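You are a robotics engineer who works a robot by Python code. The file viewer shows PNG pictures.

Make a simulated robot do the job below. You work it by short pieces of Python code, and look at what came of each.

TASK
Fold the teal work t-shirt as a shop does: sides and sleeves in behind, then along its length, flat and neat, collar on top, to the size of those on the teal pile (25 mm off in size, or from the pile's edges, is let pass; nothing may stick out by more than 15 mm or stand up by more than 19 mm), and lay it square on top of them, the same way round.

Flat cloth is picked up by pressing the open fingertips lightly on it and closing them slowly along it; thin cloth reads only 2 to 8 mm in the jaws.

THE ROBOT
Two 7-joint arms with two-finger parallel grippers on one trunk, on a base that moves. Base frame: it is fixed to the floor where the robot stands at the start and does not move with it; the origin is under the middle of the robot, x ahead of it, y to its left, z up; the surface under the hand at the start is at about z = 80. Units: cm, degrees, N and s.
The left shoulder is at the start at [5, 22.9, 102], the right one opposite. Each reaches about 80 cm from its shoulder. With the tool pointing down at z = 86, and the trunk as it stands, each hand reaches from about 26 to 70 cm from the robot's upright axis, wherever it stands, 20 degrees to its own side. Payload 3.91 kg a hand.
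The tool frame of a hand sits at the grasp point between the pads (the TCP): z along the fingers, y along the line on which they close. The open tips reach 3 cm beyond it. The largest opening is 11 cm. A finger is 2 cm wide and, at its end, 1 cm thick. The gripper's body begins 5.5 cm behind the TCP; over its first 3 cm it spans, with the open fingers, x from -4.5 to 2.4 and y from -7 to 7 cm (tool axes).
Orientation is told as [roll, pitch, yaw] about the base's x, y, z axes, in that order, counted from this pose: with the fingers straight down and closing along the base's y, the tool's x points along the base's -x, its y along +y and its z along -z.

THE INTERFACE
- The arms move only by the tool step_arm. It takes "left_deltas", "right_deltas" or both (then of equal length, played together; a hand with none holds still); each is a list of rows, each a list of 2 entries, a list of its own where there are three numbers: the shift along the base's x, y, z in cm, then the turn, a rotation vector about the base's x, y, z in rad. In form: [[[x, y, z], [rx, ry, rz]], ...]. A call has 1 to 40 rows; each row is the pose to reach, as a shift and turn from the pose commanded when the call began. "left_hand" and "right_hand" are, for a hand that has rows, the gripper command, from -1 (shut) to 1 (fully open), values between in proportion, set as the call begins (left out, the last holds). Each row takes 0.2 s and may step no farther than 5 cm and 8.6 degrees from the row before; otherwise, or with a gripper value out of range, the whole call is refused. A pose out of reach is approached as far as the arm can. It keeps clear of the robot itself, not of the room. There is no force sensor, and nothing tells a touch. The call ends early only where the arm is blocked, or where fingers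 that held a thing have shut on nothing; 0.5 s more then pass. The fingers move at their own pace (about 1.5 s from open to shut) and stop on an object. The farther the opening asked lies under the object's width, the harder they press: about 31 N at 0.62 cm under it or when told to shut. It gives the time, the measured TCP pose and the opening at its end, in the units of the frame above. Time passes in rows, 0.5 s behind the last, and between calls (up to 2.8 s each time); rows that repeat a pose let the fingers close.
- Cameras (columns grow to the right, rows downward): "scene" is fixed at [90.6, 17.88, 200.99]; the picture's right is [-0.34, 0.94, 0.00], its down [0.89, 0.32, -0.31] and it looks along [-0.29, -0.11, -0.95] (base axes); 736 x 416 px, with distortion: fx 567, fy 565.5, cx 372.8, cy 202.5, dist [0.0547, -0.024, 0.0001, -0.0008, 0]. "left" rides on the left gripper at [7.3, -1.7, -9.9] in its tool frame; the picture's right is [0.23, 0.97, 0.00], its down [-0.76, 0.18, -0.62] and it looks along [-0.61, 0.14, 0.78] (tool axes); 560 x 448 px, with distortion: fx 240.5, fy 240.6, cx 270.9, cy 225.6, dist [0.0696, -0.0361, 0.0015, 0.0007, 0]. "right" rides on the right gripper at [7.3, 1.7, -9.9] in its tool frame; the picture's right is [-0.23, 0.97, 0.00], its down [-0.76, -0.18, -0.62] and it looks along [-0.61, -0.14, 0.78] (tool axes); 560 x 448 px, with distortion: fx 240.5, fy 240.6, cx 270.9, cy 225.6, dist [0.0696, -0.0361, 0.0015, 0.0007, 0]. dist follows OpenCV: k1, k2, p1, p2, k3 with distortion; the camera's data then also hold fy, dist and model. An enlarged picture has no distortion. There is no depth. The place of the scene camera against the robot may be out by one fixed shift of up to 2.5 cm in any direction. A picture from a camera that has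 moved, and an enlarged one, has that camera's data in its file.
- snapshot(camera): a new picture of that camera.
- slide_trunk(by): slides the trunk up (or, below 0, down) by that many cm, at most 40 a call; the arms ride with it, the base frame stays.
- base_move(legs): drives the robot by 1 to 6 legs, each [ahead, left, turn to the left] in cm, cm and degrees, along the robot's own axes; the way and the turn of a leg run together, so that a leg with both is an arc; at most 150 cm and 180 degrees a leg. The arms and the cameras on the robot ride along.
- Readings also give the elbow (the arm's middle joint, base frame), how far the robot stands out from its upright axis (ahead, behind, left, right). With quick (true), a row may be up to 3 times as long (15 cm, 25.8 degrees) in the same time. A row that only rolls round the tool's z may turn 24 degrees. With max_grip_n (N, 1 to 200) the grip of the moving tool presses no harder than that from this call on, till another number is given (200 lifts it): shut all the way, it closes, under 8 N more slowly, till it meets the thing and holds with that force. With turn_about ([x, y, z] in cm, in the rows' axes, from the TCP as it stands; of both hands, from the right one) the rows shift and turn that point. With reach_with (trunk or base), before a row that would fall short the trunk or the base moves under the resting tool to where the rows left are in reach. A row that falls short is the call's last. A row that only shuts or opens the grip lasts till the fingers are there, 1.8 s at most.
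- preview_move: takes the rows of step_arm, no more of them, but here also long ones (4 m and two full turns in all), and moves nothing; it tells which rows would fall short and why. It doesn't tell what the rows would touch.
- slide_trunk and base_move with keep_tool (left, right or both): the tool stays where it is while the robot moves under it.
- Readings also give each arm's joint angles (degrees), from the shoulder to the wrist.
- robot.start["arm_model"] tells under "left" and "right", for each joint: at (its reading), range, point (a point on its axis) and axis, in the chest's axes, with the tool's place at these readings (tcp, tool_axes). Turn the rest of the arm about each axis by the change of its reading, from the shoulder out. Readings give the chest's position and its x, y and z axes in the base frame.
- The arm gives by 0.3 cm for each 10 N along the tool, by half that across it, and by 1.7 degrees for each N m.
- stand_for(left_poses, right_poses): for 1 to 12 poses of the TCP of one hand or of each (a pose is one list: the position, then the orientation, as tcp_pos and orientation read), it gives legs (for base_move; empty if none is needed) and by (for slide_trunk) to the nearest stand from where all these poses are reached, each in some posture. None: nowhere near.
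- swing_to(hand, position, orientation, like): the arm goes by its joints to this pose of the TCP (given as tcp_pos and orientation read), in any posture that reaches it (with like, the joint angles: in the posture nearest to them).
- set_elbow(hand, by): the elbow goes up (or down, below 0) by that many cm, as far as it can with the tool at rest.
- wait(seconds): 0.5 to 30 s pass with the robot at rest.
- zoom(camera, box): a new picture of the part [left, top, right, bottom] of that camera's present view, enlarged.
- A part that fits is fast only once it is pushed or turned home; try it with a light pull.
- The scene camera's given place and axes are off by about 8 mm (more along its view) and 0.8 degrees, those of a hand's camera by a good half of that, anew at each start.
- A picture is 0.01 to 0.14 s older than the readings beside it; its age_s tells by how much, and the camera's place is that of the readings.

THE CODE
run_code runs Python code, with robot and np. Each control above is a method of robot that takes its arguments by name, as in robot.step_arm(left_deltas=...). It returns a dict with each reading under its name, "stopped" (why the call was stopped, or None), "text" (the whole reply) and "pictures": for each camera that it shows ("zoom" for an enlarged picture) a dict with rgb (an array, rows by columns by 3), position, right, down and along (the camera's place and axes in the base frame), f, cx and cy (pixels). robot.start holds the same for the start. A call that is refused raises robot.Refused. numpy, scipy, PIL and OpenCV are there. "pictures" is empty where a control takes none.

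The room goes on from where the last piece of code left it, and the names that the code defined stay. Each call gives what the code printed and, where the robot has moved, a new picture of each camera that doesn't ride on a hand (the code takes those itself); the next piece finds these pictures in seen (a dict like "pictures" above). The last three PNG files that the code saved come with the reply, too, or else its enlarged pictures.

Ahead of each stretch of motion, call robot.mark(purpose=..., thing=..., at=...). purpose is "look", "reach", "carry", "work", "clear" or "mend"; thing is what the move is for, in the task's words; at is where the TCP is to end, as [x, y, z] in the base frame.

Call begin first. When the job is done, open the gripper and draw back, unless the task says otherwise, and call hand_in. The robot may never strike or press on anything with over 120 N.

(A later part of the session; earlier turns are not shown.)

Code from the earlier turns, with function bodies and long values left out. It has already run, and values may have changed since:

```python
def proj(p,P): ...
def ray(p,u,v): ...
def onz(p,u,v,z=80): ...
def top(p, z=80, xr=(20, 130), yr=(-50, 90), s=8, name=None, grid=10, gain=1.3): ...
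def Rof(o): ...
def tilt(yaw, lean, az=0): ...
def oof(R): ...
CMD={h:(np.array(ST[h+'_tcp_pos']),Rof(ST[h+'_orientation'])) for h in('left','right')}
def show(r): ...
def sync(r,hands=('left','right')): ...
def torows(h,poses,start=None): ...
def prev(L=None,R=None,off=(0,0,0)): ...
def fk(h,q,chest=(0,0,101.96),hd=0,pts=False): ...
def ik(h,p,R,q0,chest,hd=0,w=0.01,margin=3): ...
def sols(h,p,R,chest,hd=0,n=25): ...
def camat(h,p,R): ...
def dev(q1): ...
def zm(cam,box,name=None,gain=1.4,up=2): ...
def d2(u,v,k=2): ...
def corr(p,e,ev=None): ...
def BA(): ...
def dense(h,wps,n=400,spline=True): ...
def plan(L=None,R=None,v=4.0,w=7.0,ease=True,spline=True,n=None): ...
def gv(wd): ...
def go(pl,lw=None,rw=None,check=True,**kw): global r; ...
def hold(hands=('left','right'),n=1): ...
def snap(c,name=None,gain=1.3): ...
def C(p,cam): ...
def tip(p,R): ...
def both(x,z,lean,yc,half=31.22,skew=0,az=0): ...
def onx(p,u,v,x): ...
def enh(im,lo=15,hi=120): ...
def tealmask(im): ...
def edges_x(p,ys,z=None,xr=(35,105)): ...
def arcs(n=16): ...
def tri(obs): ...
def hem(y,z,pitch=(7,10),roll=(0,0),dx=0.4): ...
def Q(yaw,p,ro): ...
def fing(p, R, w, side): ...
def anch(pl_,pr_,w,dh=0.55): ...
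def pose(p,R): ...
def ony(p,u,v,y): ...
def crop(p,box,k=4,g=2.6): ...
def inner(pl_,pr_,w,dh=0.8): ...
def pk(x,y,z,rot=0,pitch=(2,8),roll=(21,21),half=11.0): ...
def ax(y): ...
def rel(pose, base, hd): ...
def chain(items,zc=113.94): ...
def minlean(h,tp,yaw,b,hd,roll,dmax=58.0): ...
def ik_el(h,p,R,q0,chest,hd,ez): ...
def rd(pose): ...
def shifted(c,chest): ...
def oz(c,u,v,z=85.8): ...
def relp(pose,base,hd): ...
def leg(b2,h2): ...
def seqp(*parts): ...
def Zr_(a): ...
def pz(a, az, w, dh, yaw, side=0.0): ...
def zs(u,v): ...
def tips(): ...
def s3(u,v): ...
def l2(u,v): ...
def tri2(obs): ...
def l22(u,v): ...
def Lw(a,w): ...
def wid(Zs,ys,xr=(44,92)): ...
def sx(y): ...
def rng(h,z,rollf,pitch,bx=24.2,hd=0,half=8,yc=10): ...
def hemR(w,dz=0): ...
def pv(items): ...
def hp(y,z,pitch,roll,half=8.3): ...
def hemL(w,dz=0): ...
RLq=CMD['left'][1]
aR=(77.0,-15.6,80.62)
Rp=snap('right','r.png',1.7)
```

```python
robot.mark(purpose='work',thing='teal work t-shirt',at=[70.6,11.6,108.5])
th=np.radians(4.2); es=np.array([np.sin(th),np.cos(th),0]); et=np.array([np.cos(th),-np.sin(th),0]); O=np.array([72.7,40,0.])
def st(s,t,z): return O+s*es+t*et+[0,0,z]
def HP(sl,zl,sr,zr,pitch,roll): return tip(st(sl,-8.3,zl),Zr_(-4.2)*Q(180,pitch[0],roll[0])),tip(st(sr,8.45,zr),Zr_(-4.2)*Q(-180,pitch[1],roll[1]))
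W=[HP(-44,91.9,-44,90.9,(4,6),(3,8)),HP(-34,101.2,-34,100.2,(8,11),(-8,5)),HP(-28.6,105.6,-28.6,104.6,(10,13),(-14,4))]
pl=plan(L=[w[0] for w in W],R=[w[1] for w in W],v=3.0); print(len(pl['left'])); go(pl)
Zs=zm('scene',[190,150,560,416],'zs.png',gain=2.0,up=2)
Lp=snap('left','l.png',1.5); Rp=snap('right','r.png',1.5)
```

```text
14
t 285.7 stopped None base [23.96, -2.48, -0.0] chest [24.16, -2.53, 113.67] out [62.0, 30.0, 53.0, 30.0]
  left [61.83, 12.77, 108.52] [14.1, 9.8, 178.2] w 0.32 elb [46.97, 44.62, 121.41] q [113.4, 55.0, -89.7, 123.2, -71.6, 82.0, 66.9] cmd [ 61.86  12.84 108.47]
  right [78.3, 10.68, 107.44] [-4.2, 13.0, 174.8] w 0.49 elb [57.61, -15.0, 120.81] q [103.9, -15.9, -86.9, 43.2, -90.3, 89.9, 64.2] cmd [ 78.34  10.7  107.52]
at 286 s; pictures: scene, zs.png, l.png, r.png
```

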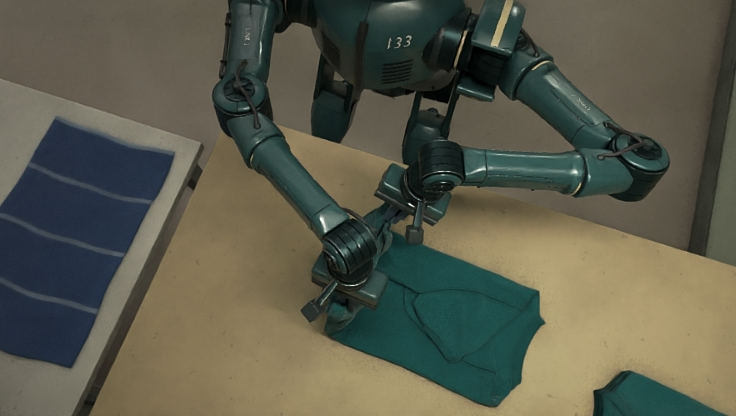

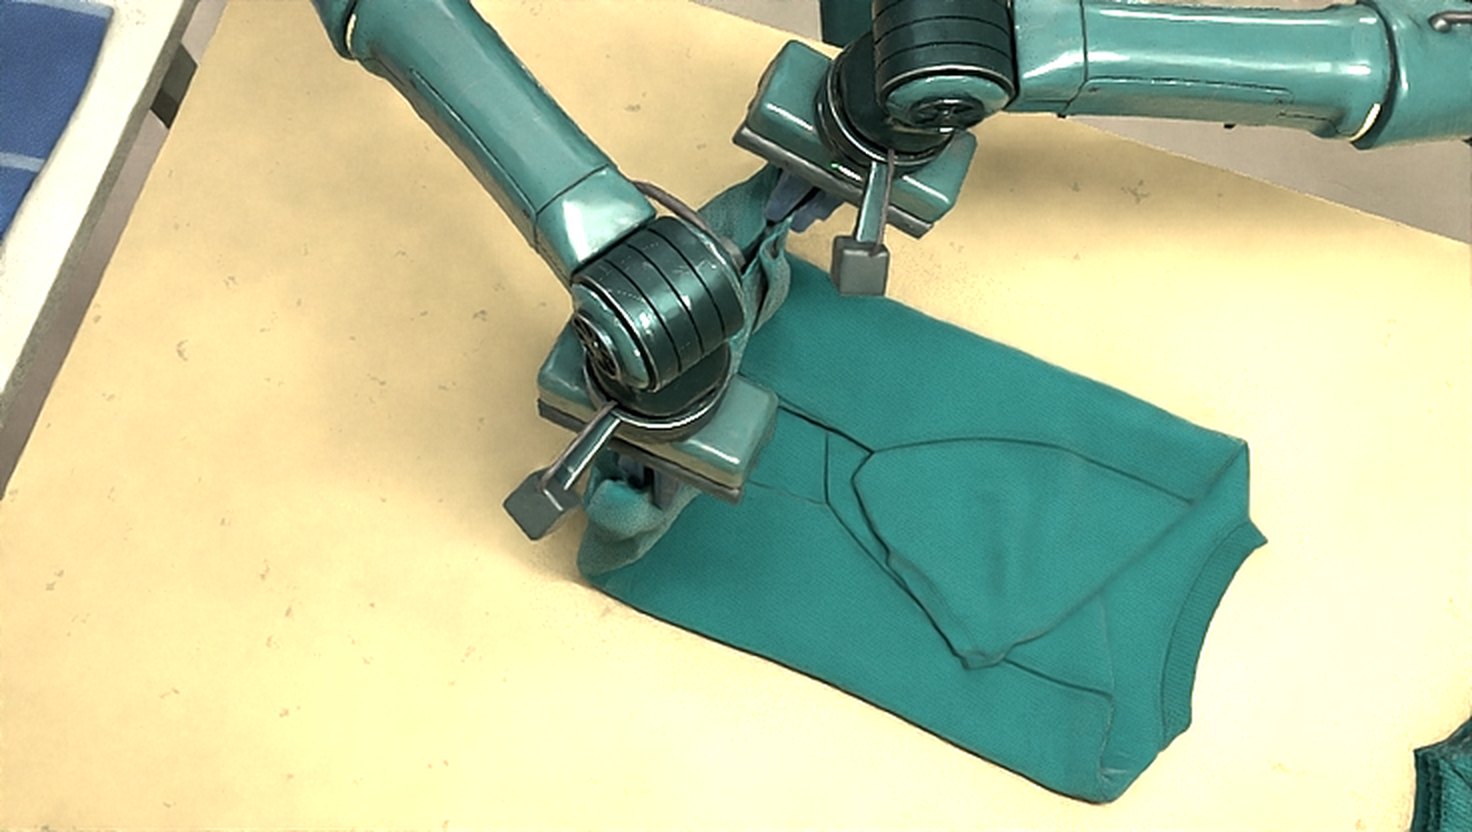

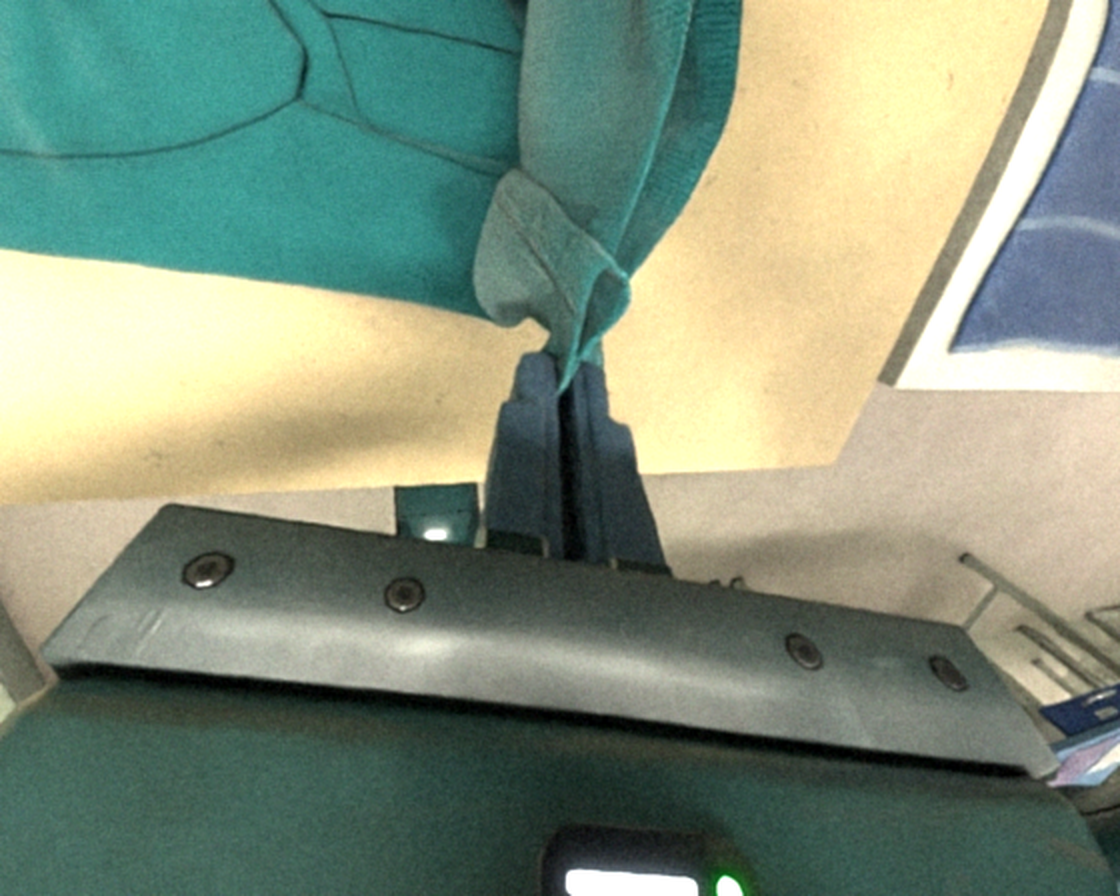

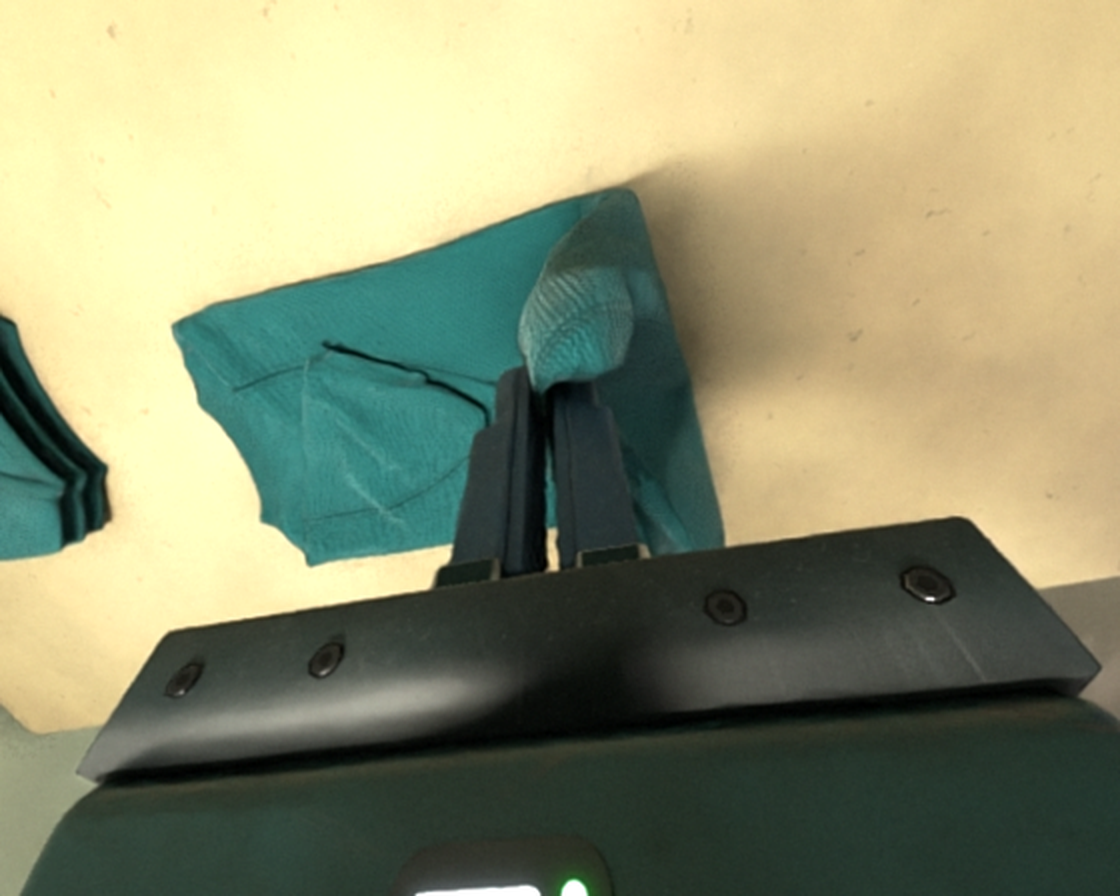

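```python
keep=dict(CMD)
r=robot.base_move(legs=[leg((27,36),0)],keep_tool='both'); sync(r); show(r); print(r['text'][:300])
Zs=zm('scene',[300,170,600,416],'zs.png',gain=2.0,up=2)
Lp=snap('left','l.png',1.5); Rp=snap('right','r.png',1.5)
```

```text
t 294.7 stopped None base [27.07, 36.38, 0.2] chest [26.93, 36.46, 113.63] out [58.0, 30.0, 30.0, 52.0]
  left [61.88, 13.24, 108.48] [14.0, 9.4, 178.3] w 0.32 elb [58.0, 48.0, 125.88] q [115.2, -18.0, -89.4, 73.7, -74.4, 75.8, 90.0] cmd [ 61.88  13.24 108.48]
  right [78.37, 11.22, 107.5] [-4.3, 13.0, 174.9] w 0.49 elb [52.4, -9.39, 118.4] q [102.5, 51.4, -84.8, 95.7, -87.9, 92.4, 49.7] cmd [ 78.37  11.22 107.5 ]
clock: 294.7
left_tcp_pos: [61.88, 13.24, 108.48]
left_orientation: [14.0, 9.4, 178.3]
left_gripper_width: 0.32
left_joint angles: [115.2, -18.0, -89.4, 73.7, -74.4, 75.8, 90.0]
left_elbow: [58.0, 48.0, 125.88]
right_tcp_pos: [78.37, 11.22, 107.5]
right_orientation: [-4.3, 13.0, 174.9]
right_gripper
at 295 s; pictures: scene, zs.png, l.png, r.png
```

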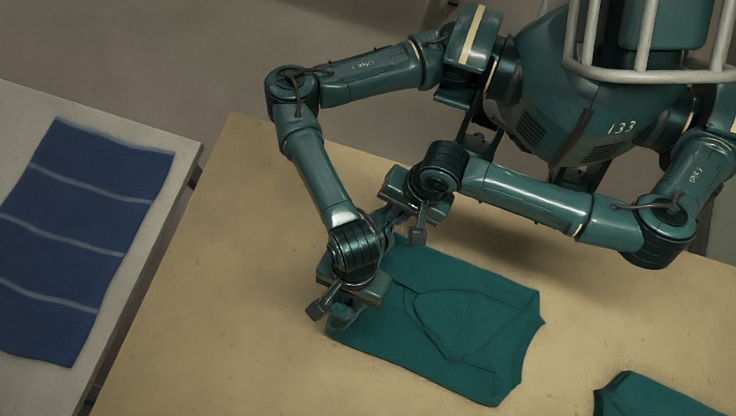

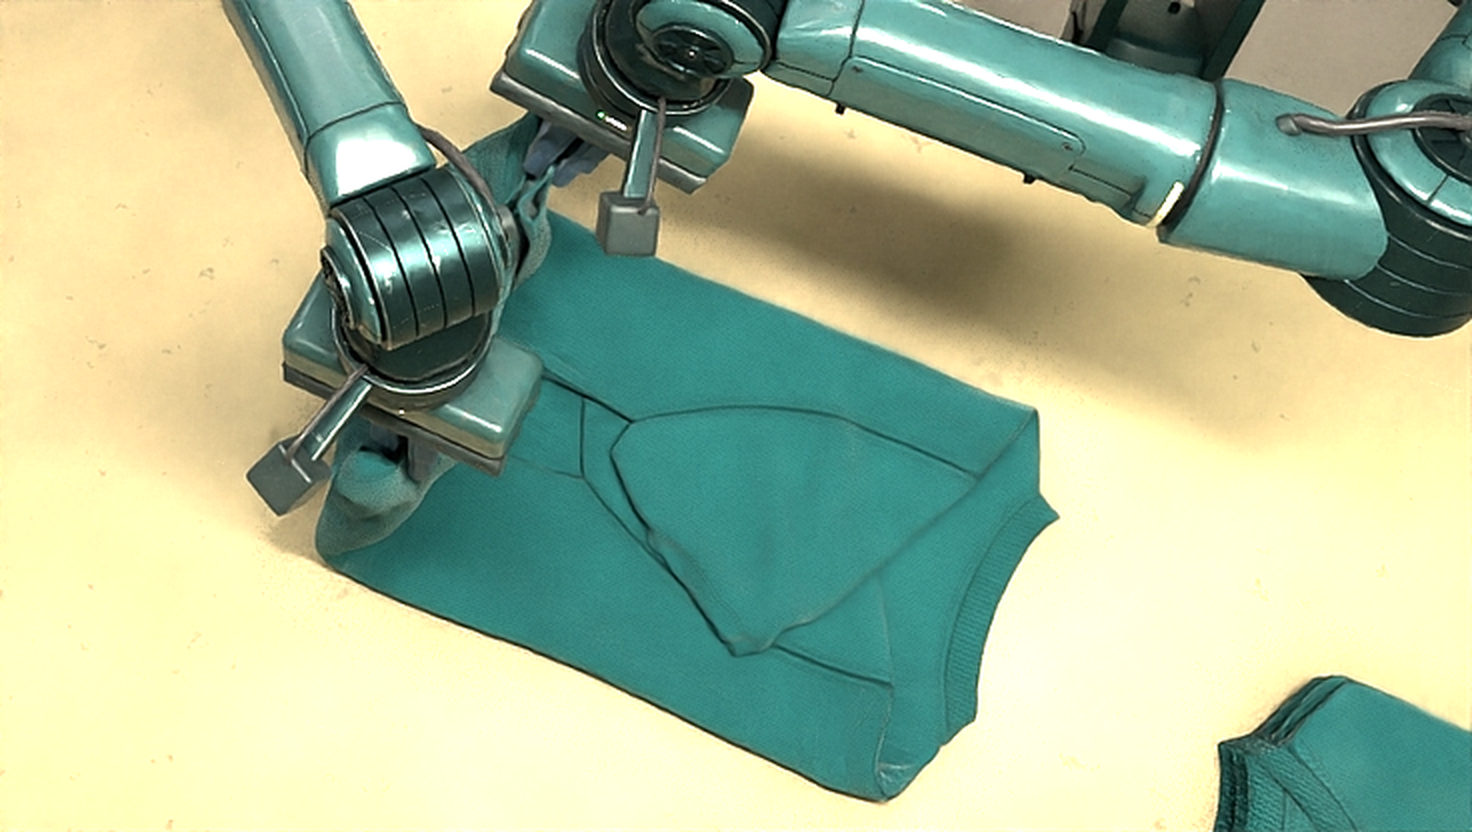

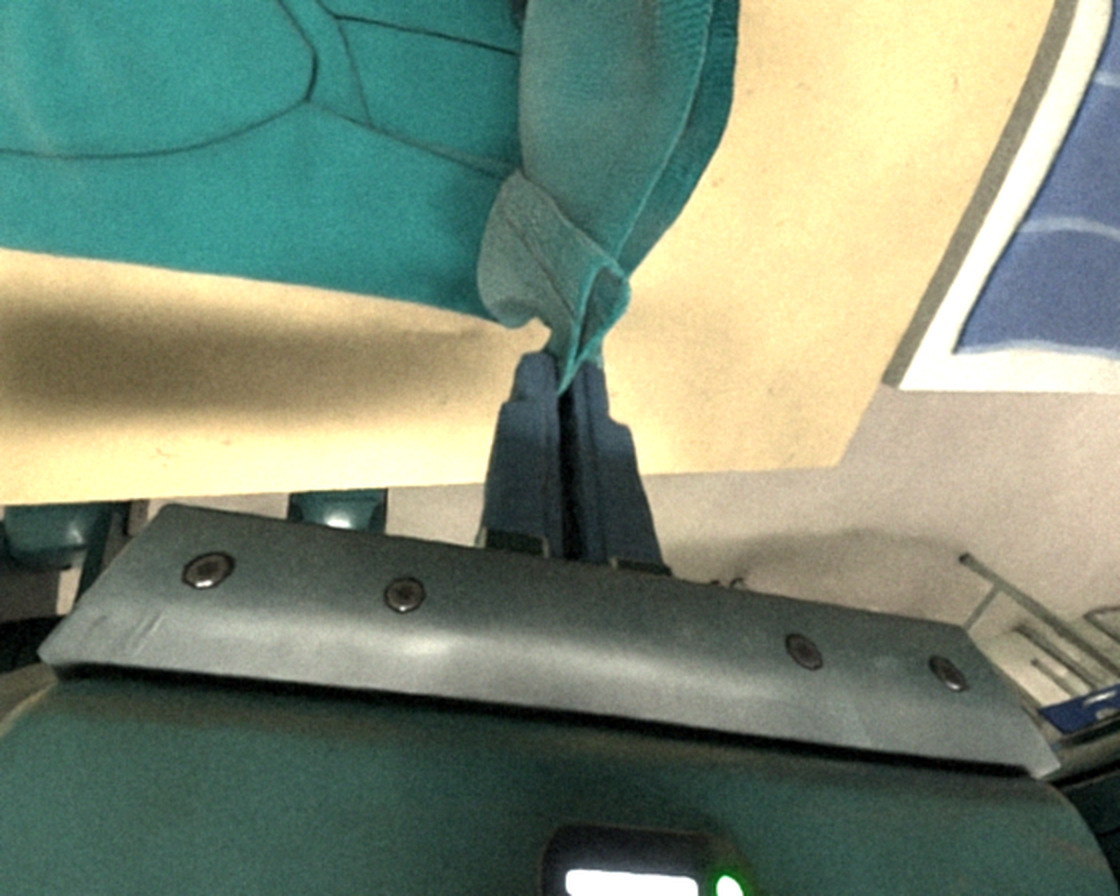

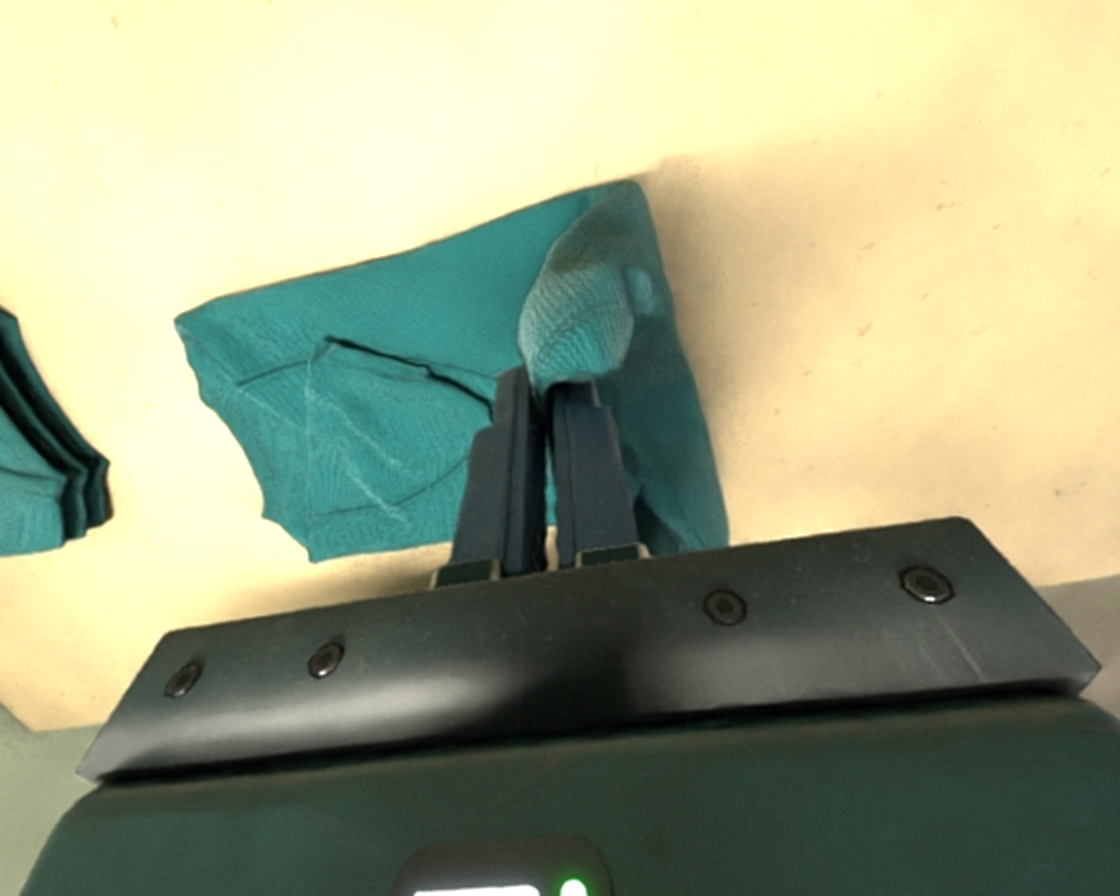

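```python
robot.mark(purpose='work',thing='teal work t-shirt',at=[72.6,39.5,88])
W=[HP(-22,105.0,-22,104.0,(11,14),(-15,0)),HP(-12,95.8,-12,94.8,(14,17),(-17,-9)),HP(-1.6,85.6,-2.2,85.0,(16,19),(-20,-17))]
pl=plan(L=[w[0] for w in W],R=[w[1] for w in W],v=2.4); print(len(pl['left'])); go(pl)
Zs=zm('scene',[300,170,600,416],'zs.png',gain=2.0,up=2)
Lp=snap('left','l.png',1.5); Rp=snap('right','r.png',1.5)
```

```text
17
t 299.0 stopped None base [27.07, 36.39, 0.2] chest [26.91, 36.46, 113.5] out [59.0, 30.0, 45.0, 30.0]
  left [63.55, 40.1, 88.31] [20.5, 15.0, -178.7] w 0.32 elb [58.8, 74.41, 117.0] q [99.4, 32.1, -116.9, 126.9, -117.9, 49.9, 103.8] cmd [63.55 40.06 88.31]
  right [80.07, 38.15, 87.72] [18.1, 18.2, -178.5] w 0.53 elb [62.8, 16.9, 111.59] q [87.3, -2.4, -103.2, 68.2, -110.4, 88.6, 75.2] cmd [80.05 38.09 87.71]
at 299 s; pictures: scene, zs.png, l.png, r.png
```

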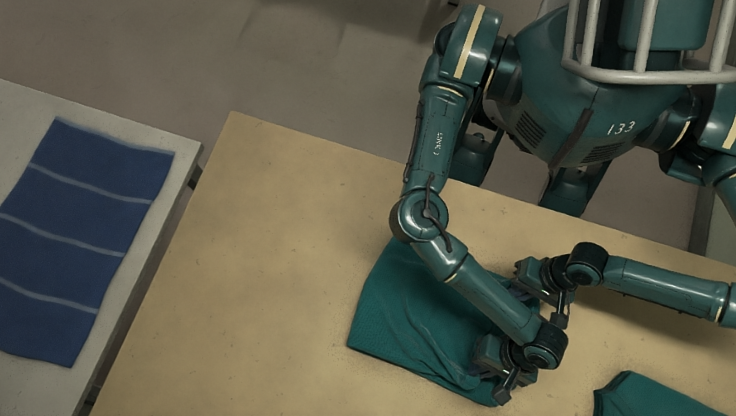

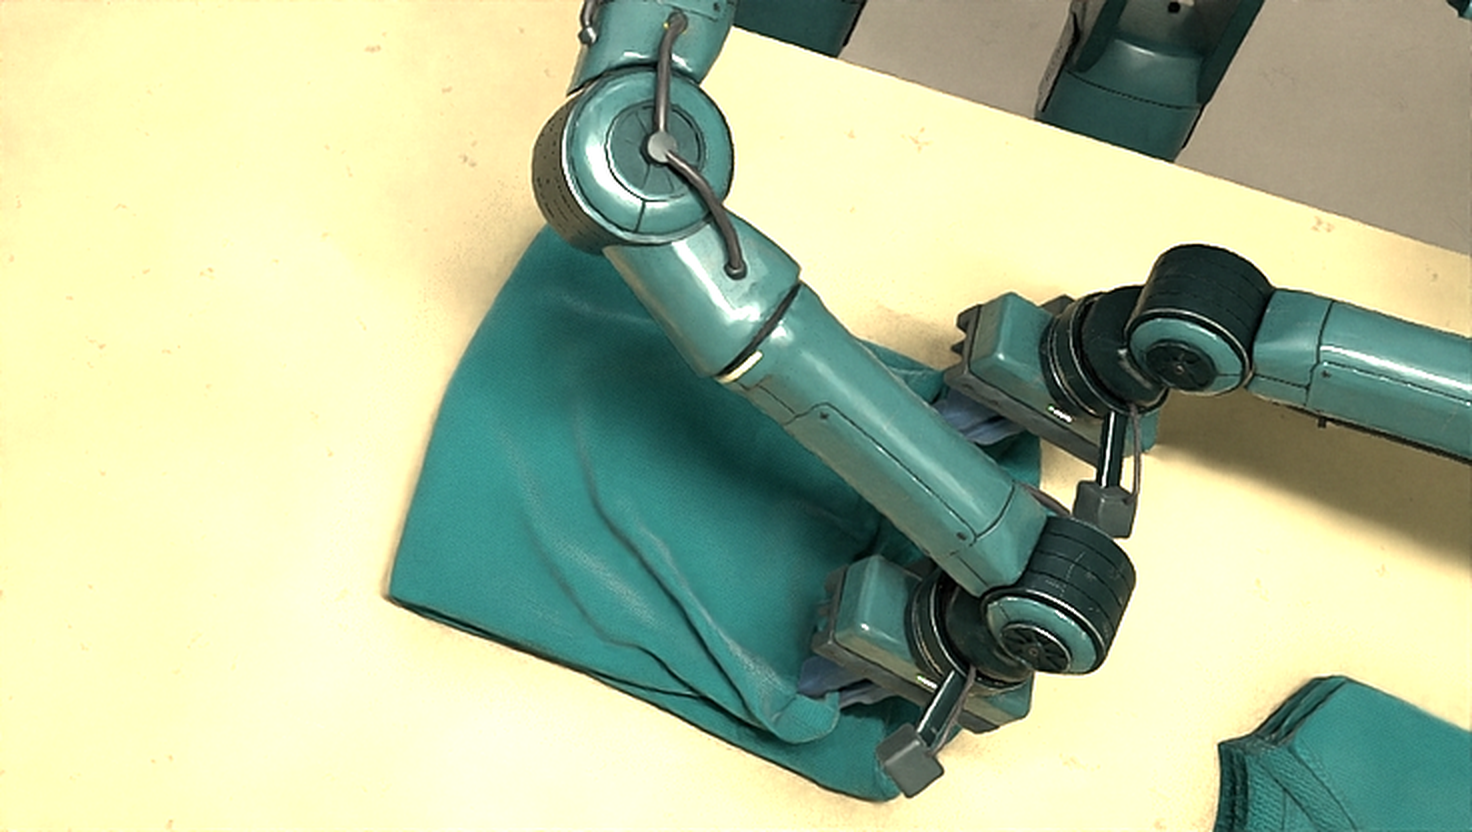

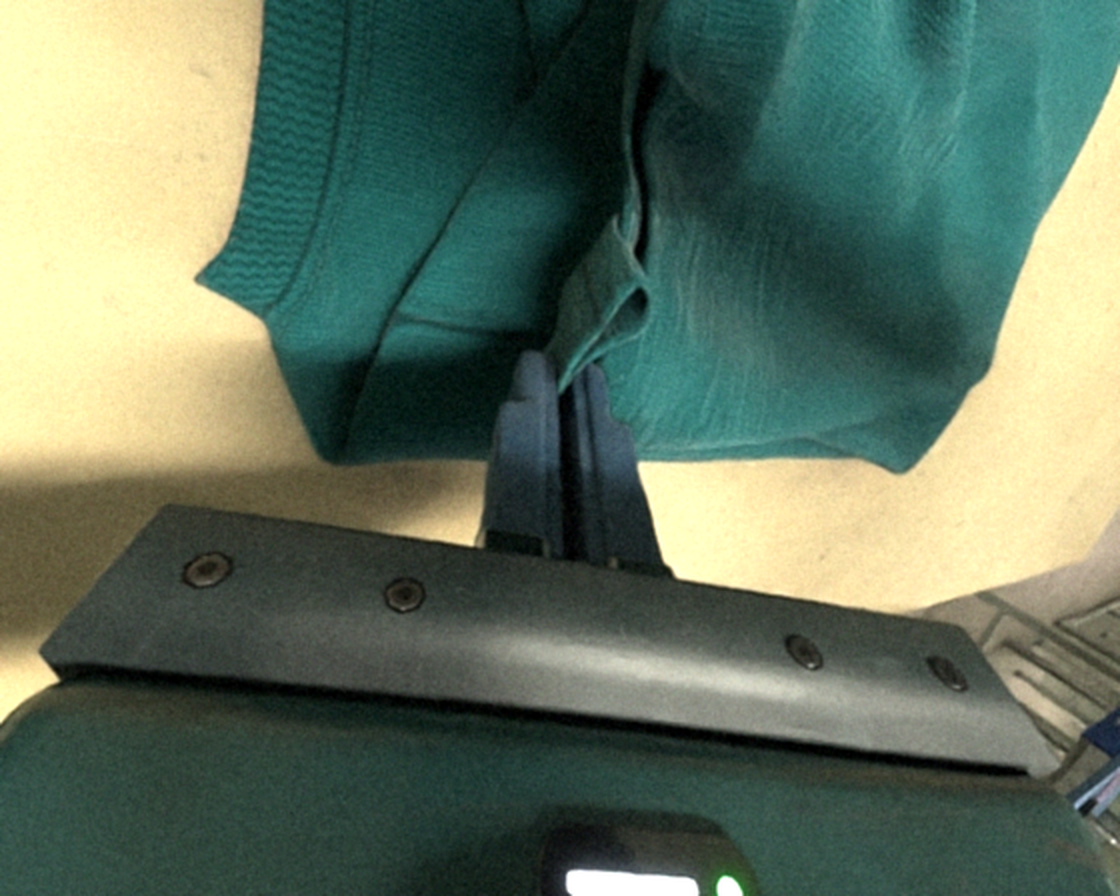

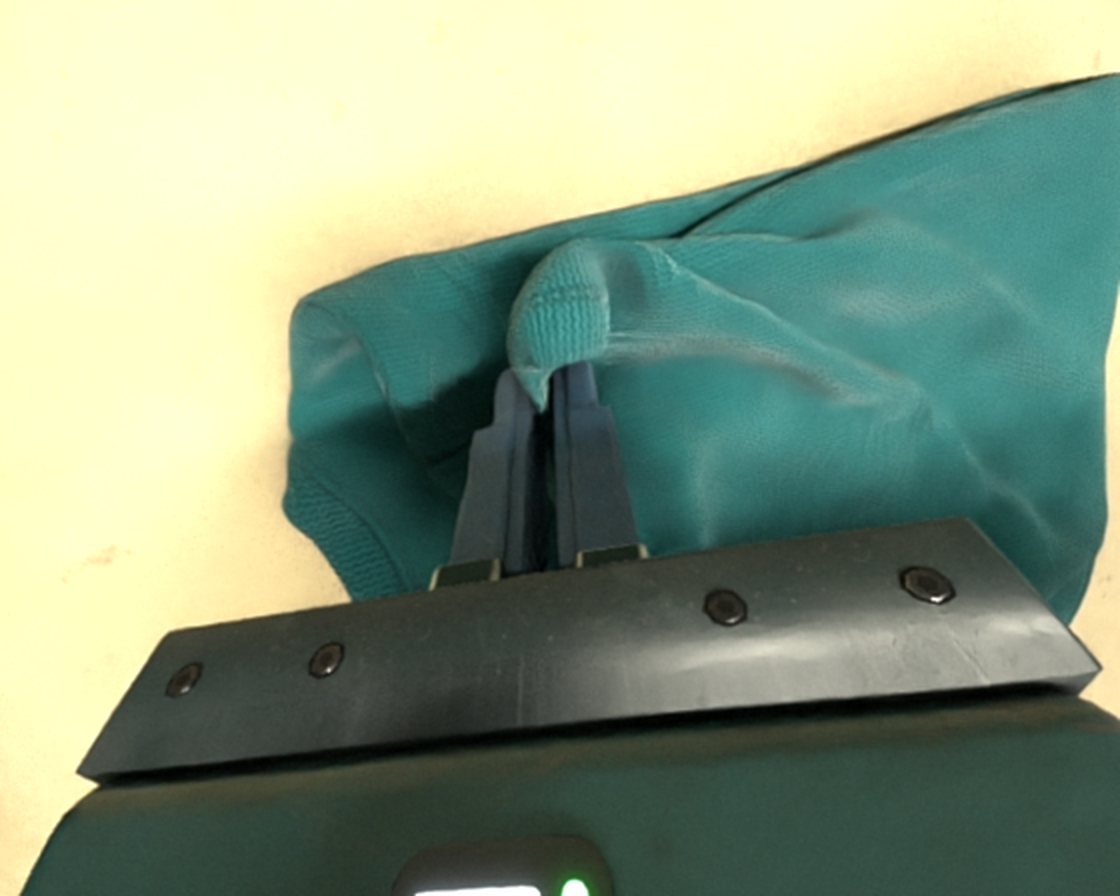

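```python
top(C(Zs,'scene'),81.5,(52,92),(4,54),24,'t.png',grid=2,gain=2.2)
Zl=zm('left',[230,70,400,240],'zl.png',gain=2.2,up=2)
Zr=zm('right',[220,80,480,260],'zr.png',gain=1.6,up=2.2)
```

```text
at 299 s; pictures: t.png, zl.png, zr.png
```

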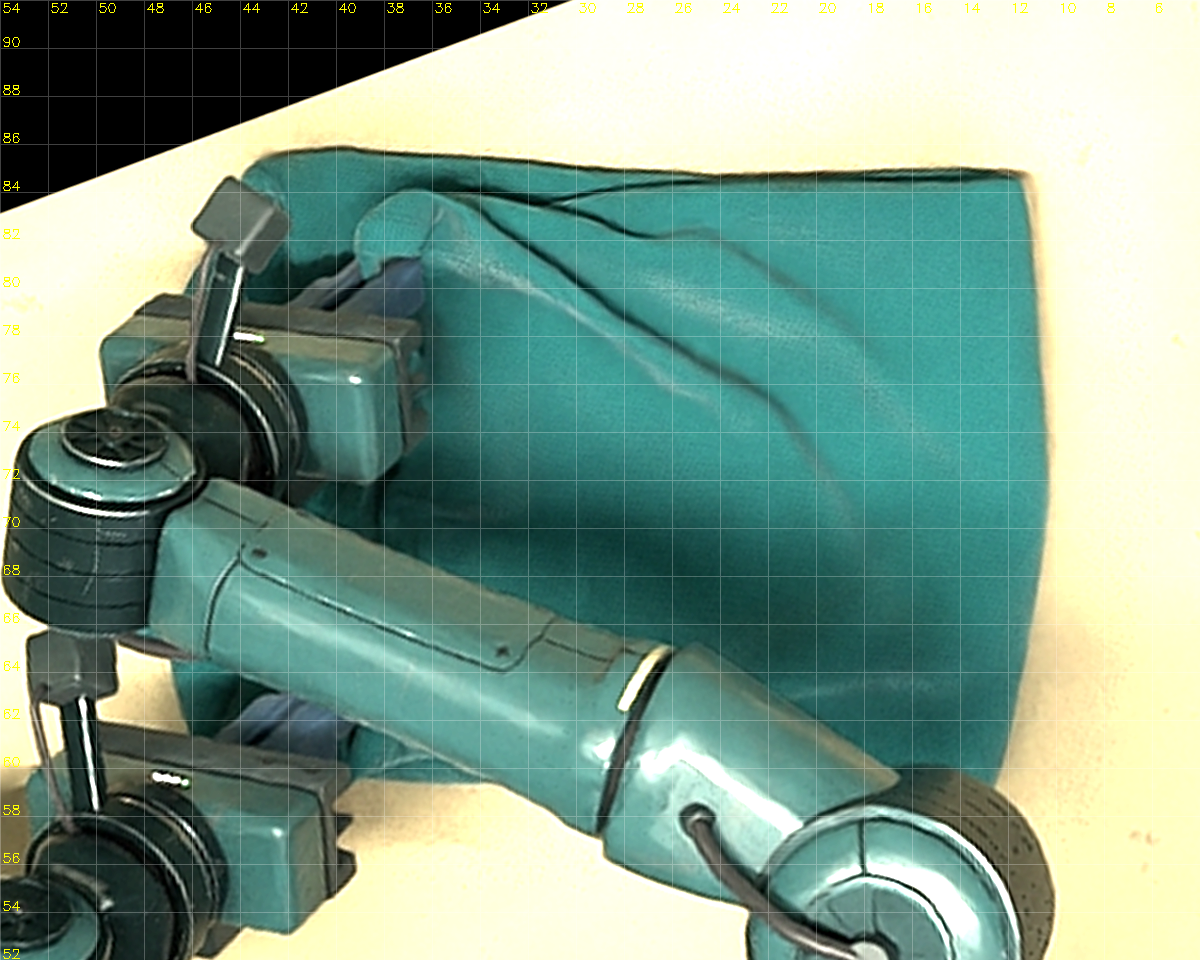

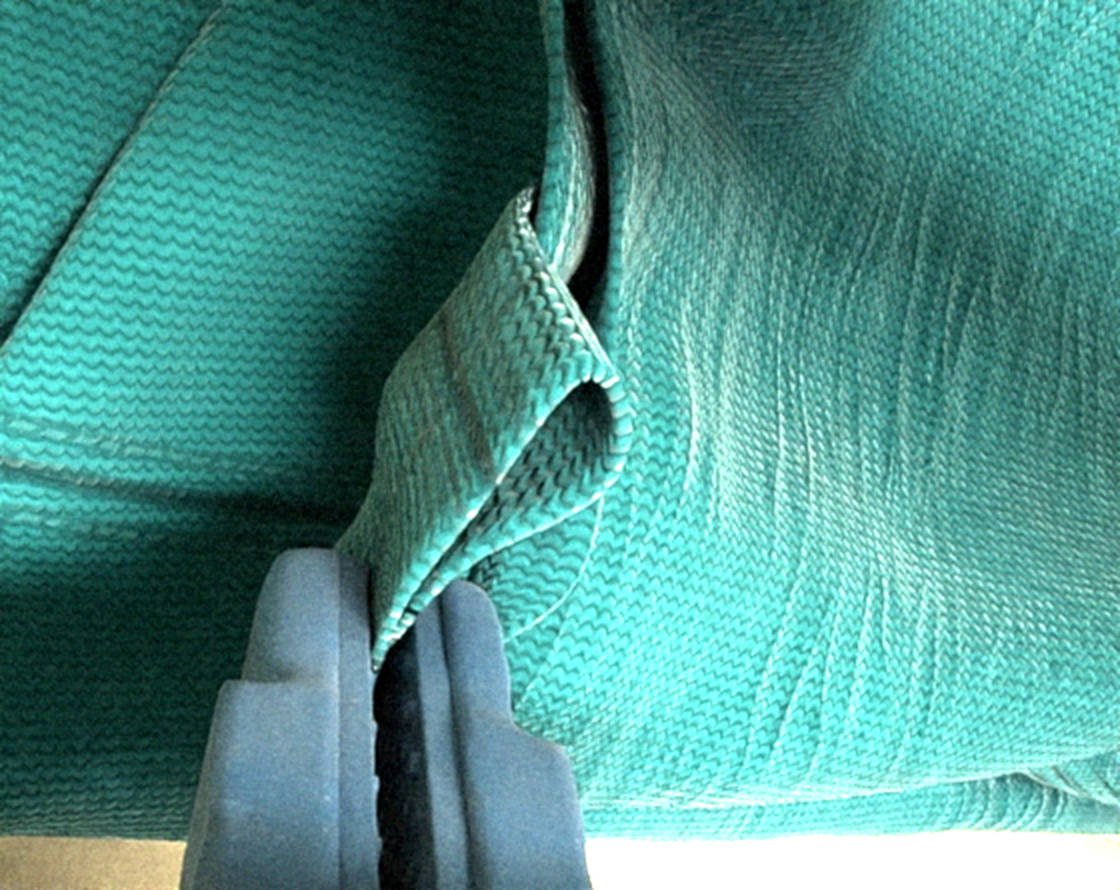

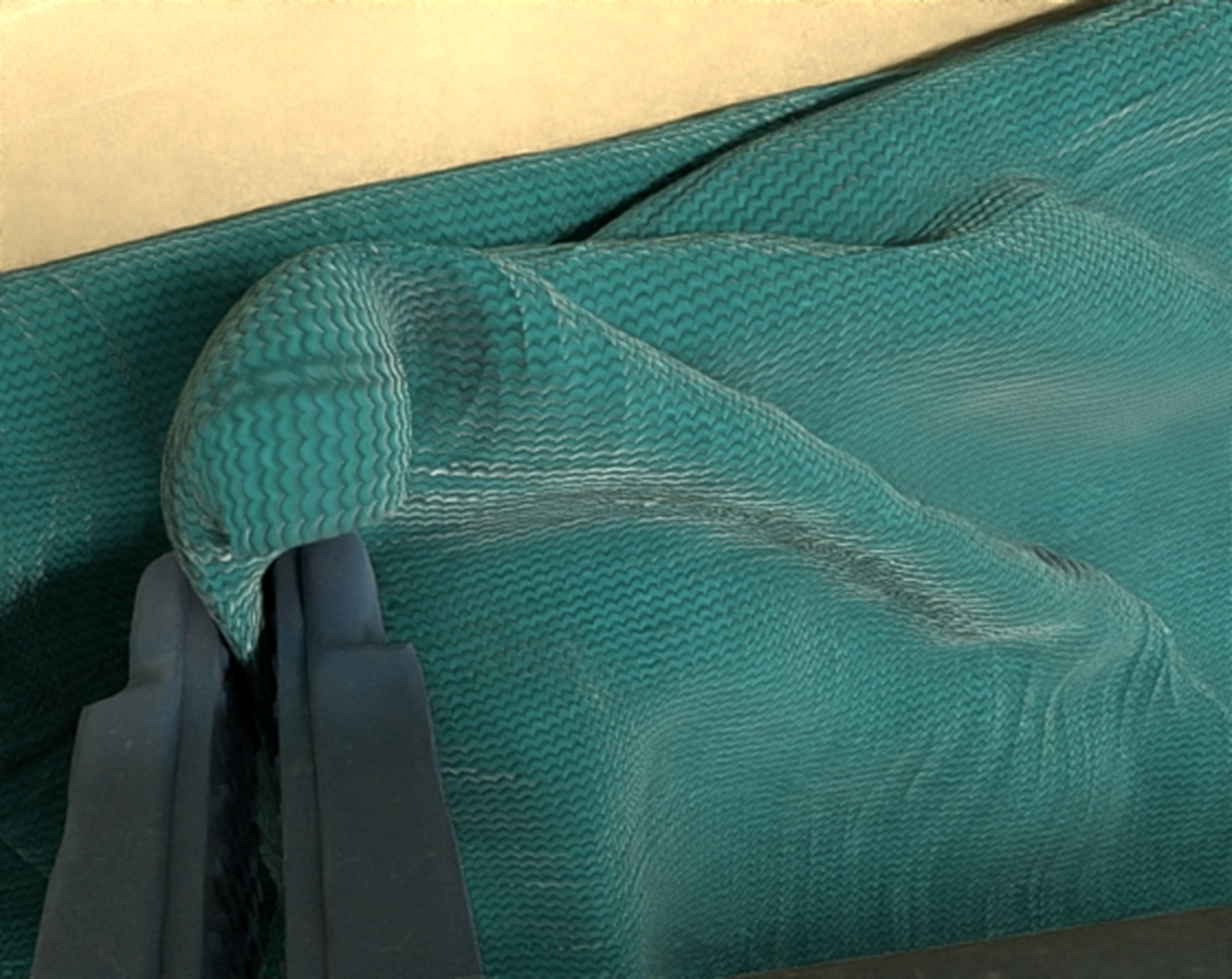

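```python
def HP2(sl,tl,zl,sr,tr,zr,pitch,roll): return tip(st(sl,tl,zl),Zr_(-4.2)*Q(180,pitch[0],roll[0])),tip(st(sr,tr,zr),Zr_(-4.2)*Q(-180,pitch[1],roll[1]))
W=[HP2(0.8,-8.3,83.6,-0.3,8.7,83.7,(15,18),(-22,-18)),HP2(2.2,-8.3,82.3,0.9,8.9,82.6,(14,17),(-24,-19))]
pl=plan(L=[w[0] for w in W],R=[w[1] for w in W],v=1.3); print(len(pl['left'])); go(pl)
Zs=zm('scene',[330,200,570,416],None); top(C(Zs,'scene'),81.5,(52,92),(4,54),24,'t.png',grid=2,gain=2.2)
Lp=snap('left','l.png',1.7); Rp=snap('right','r.png',1.5)
```

```text
7
t 301.2 stopped None base [27.07, 36.39, 0.2] chest [26.9, 36.44, 113.49] out [61.0, 30.0, 49.0, 30.0]
  left [63.87, 44.04, 84.94] [24.7, 12.9, -178.2] w 0.32 elb [56.09, 78.79, 114.61] q [95.0, 41.7, -120.9, 126.1, -120.6, 41.3, 95.3] cmd [63.95 44.04 84.96]
  right [80.84, 41.28, 85.32] [19.7, 16.0, -178.5] w 0.53 elb [61.61, 22.01, 109.59] q [83.5, -12.0, -104.1, 52.4, -109.7, 87.9, 69.5] cmd [80.84 41.24 85.31]
at 301 s; pictures: scene, t.png, l.png, r.png
```

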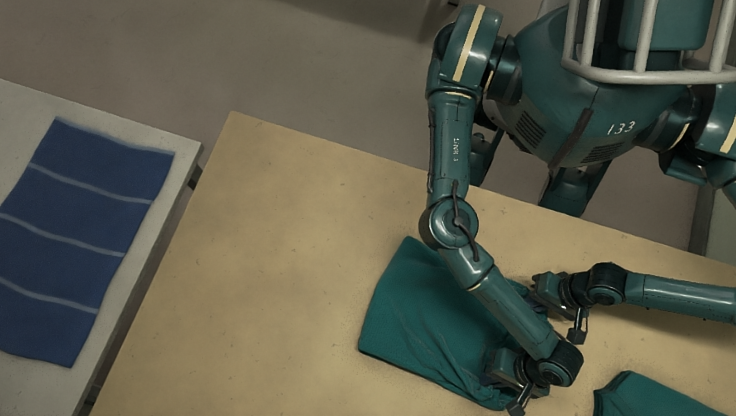

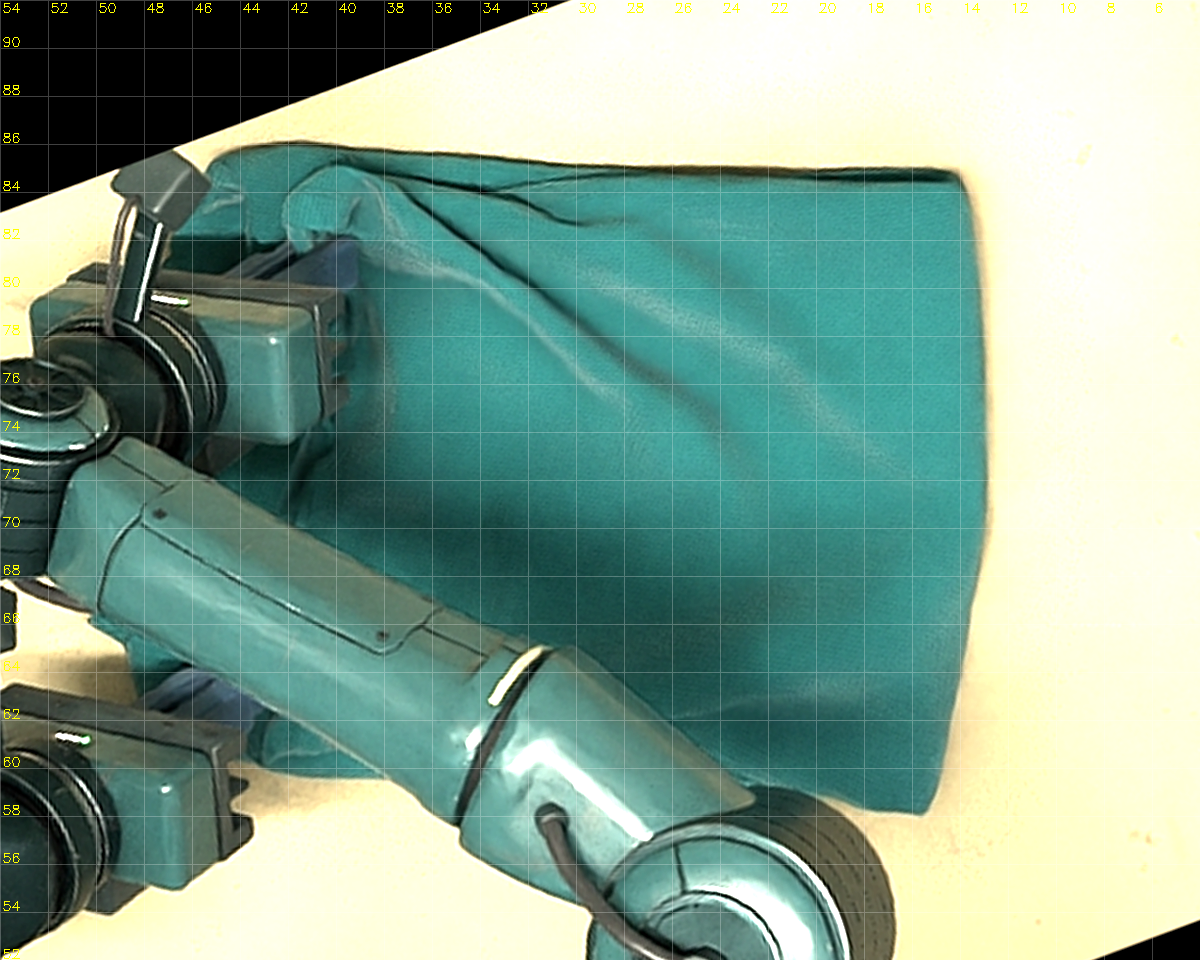

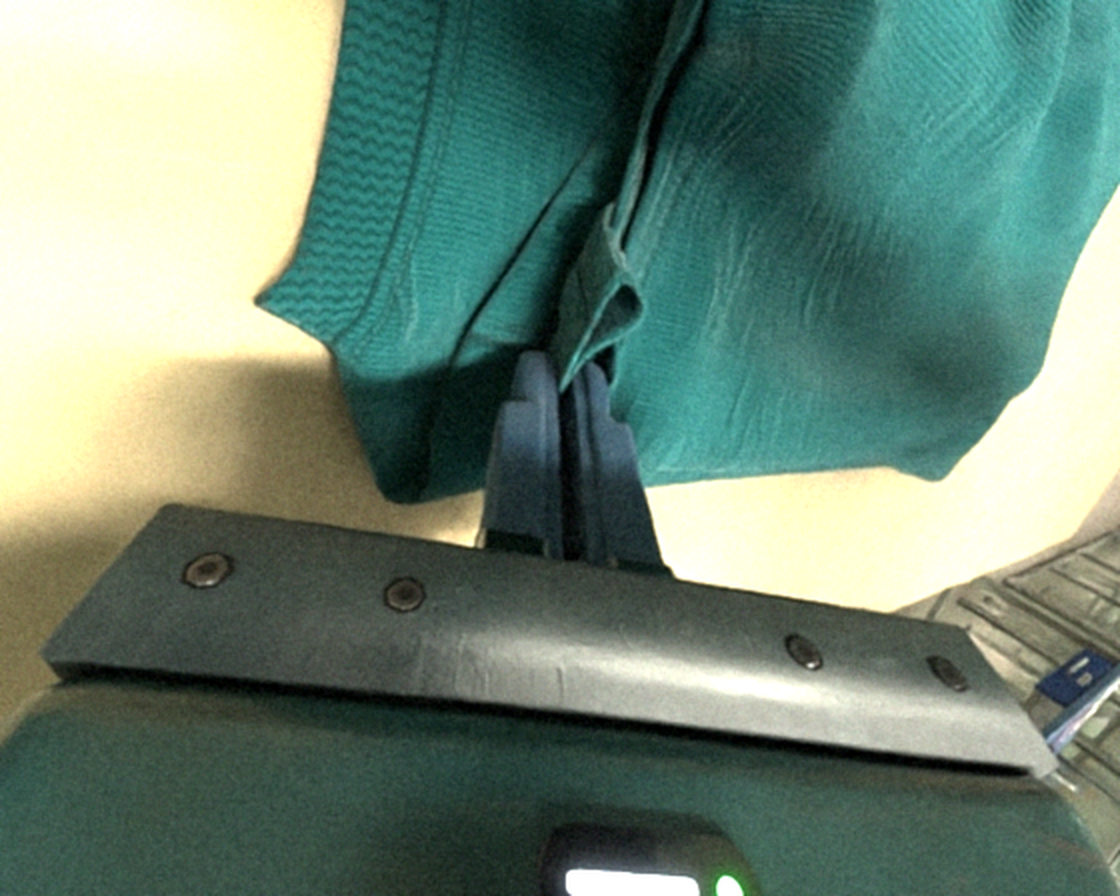

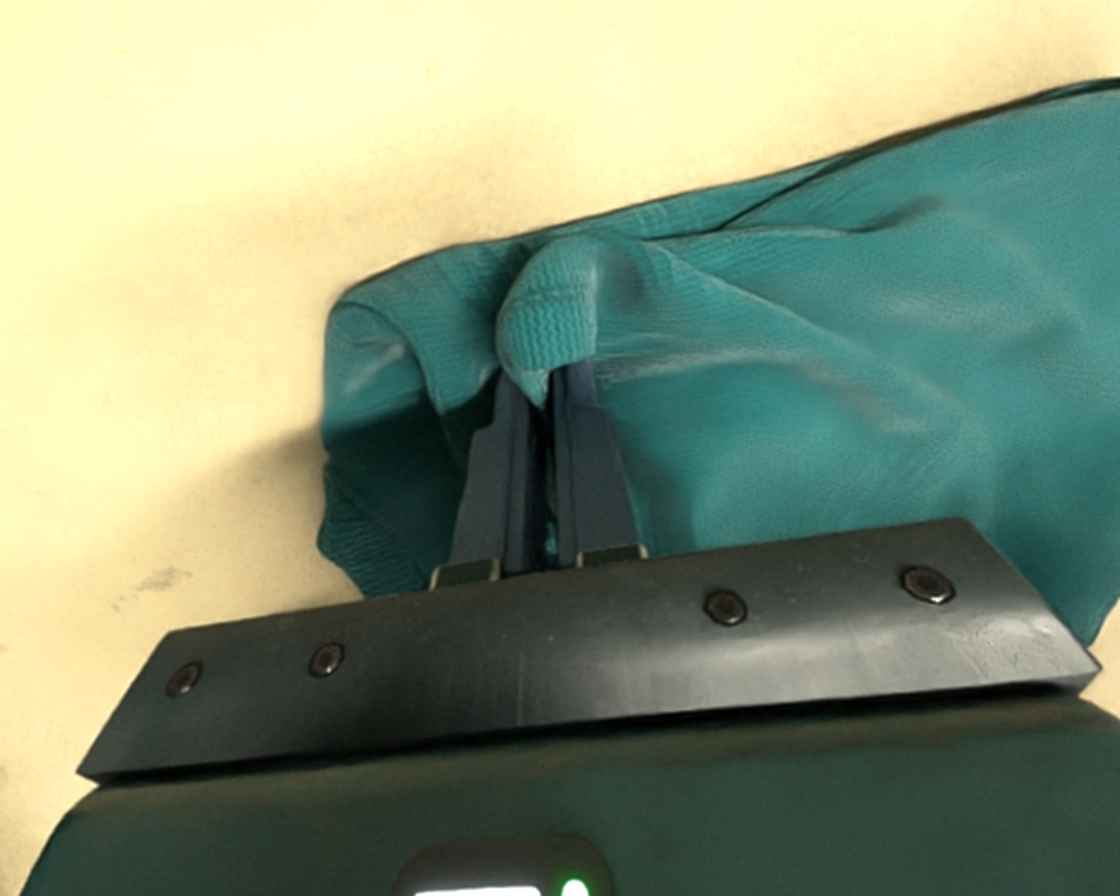

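```python
robot.mark(purpose='mend',thing='teal work t-shirt',at=[66,46,88])
RL=CMD['left'][1]; tL=tips()['left']
pl=seqp(dict(L=[tip(tL+1.6*es+[0,0,0.1],RL)],n=4,ease=False),
        dict(L=[tip(tL+3.6*es+[0,0,0.3],RL),tip(tL+4.0*es+0.6*et+[0,0,3.2],Zr_(-4.2)*Q(180,13,-24))],v=1.6))
print(len(pl['left'])); go({'left':pl['left']},lw=3.5)
Lp=snap('left','l.png',1.8)
Zs=zm('scene',[330,200,570,416],None); top(C(Zs,'scene'),81.5,(52,92),(4,54),24,'t.png',grid=2,gain=2.2)
top(C(Lp,'left'),81.6,(56,80),(30,54),40,'tl.png',grid=2,gain=2.4);
```

```text
10
t 303.4 stopped None base [27.07, 36.39, 0.2] chest [26.93, 36.44, 113.71] out [61.0, 30.0, 52.0, 30.0]
  left [64.86, 47.95, 88.19] [24.7, 12.0, -178.8] w 3.53 elb [52.59, 82.3, 116.62] q [100.7, 50.5, -120.9, 127.2, -106.7, 41.4, 79.8] cmd [64.89 47.98 88.17]
  right [80.85, 41.26, 85.31] [19.7, 16.0, -178.5] w 0.53 elb [61.6, 22.0, 109.7] q [83.3, -12.1, -104.3, 52.2, -109.8, 87.7, 69.6] cmd [80.84 41.24 85.31]
at 303 s; pictures: scene, l.png, t.png, tl.png
```

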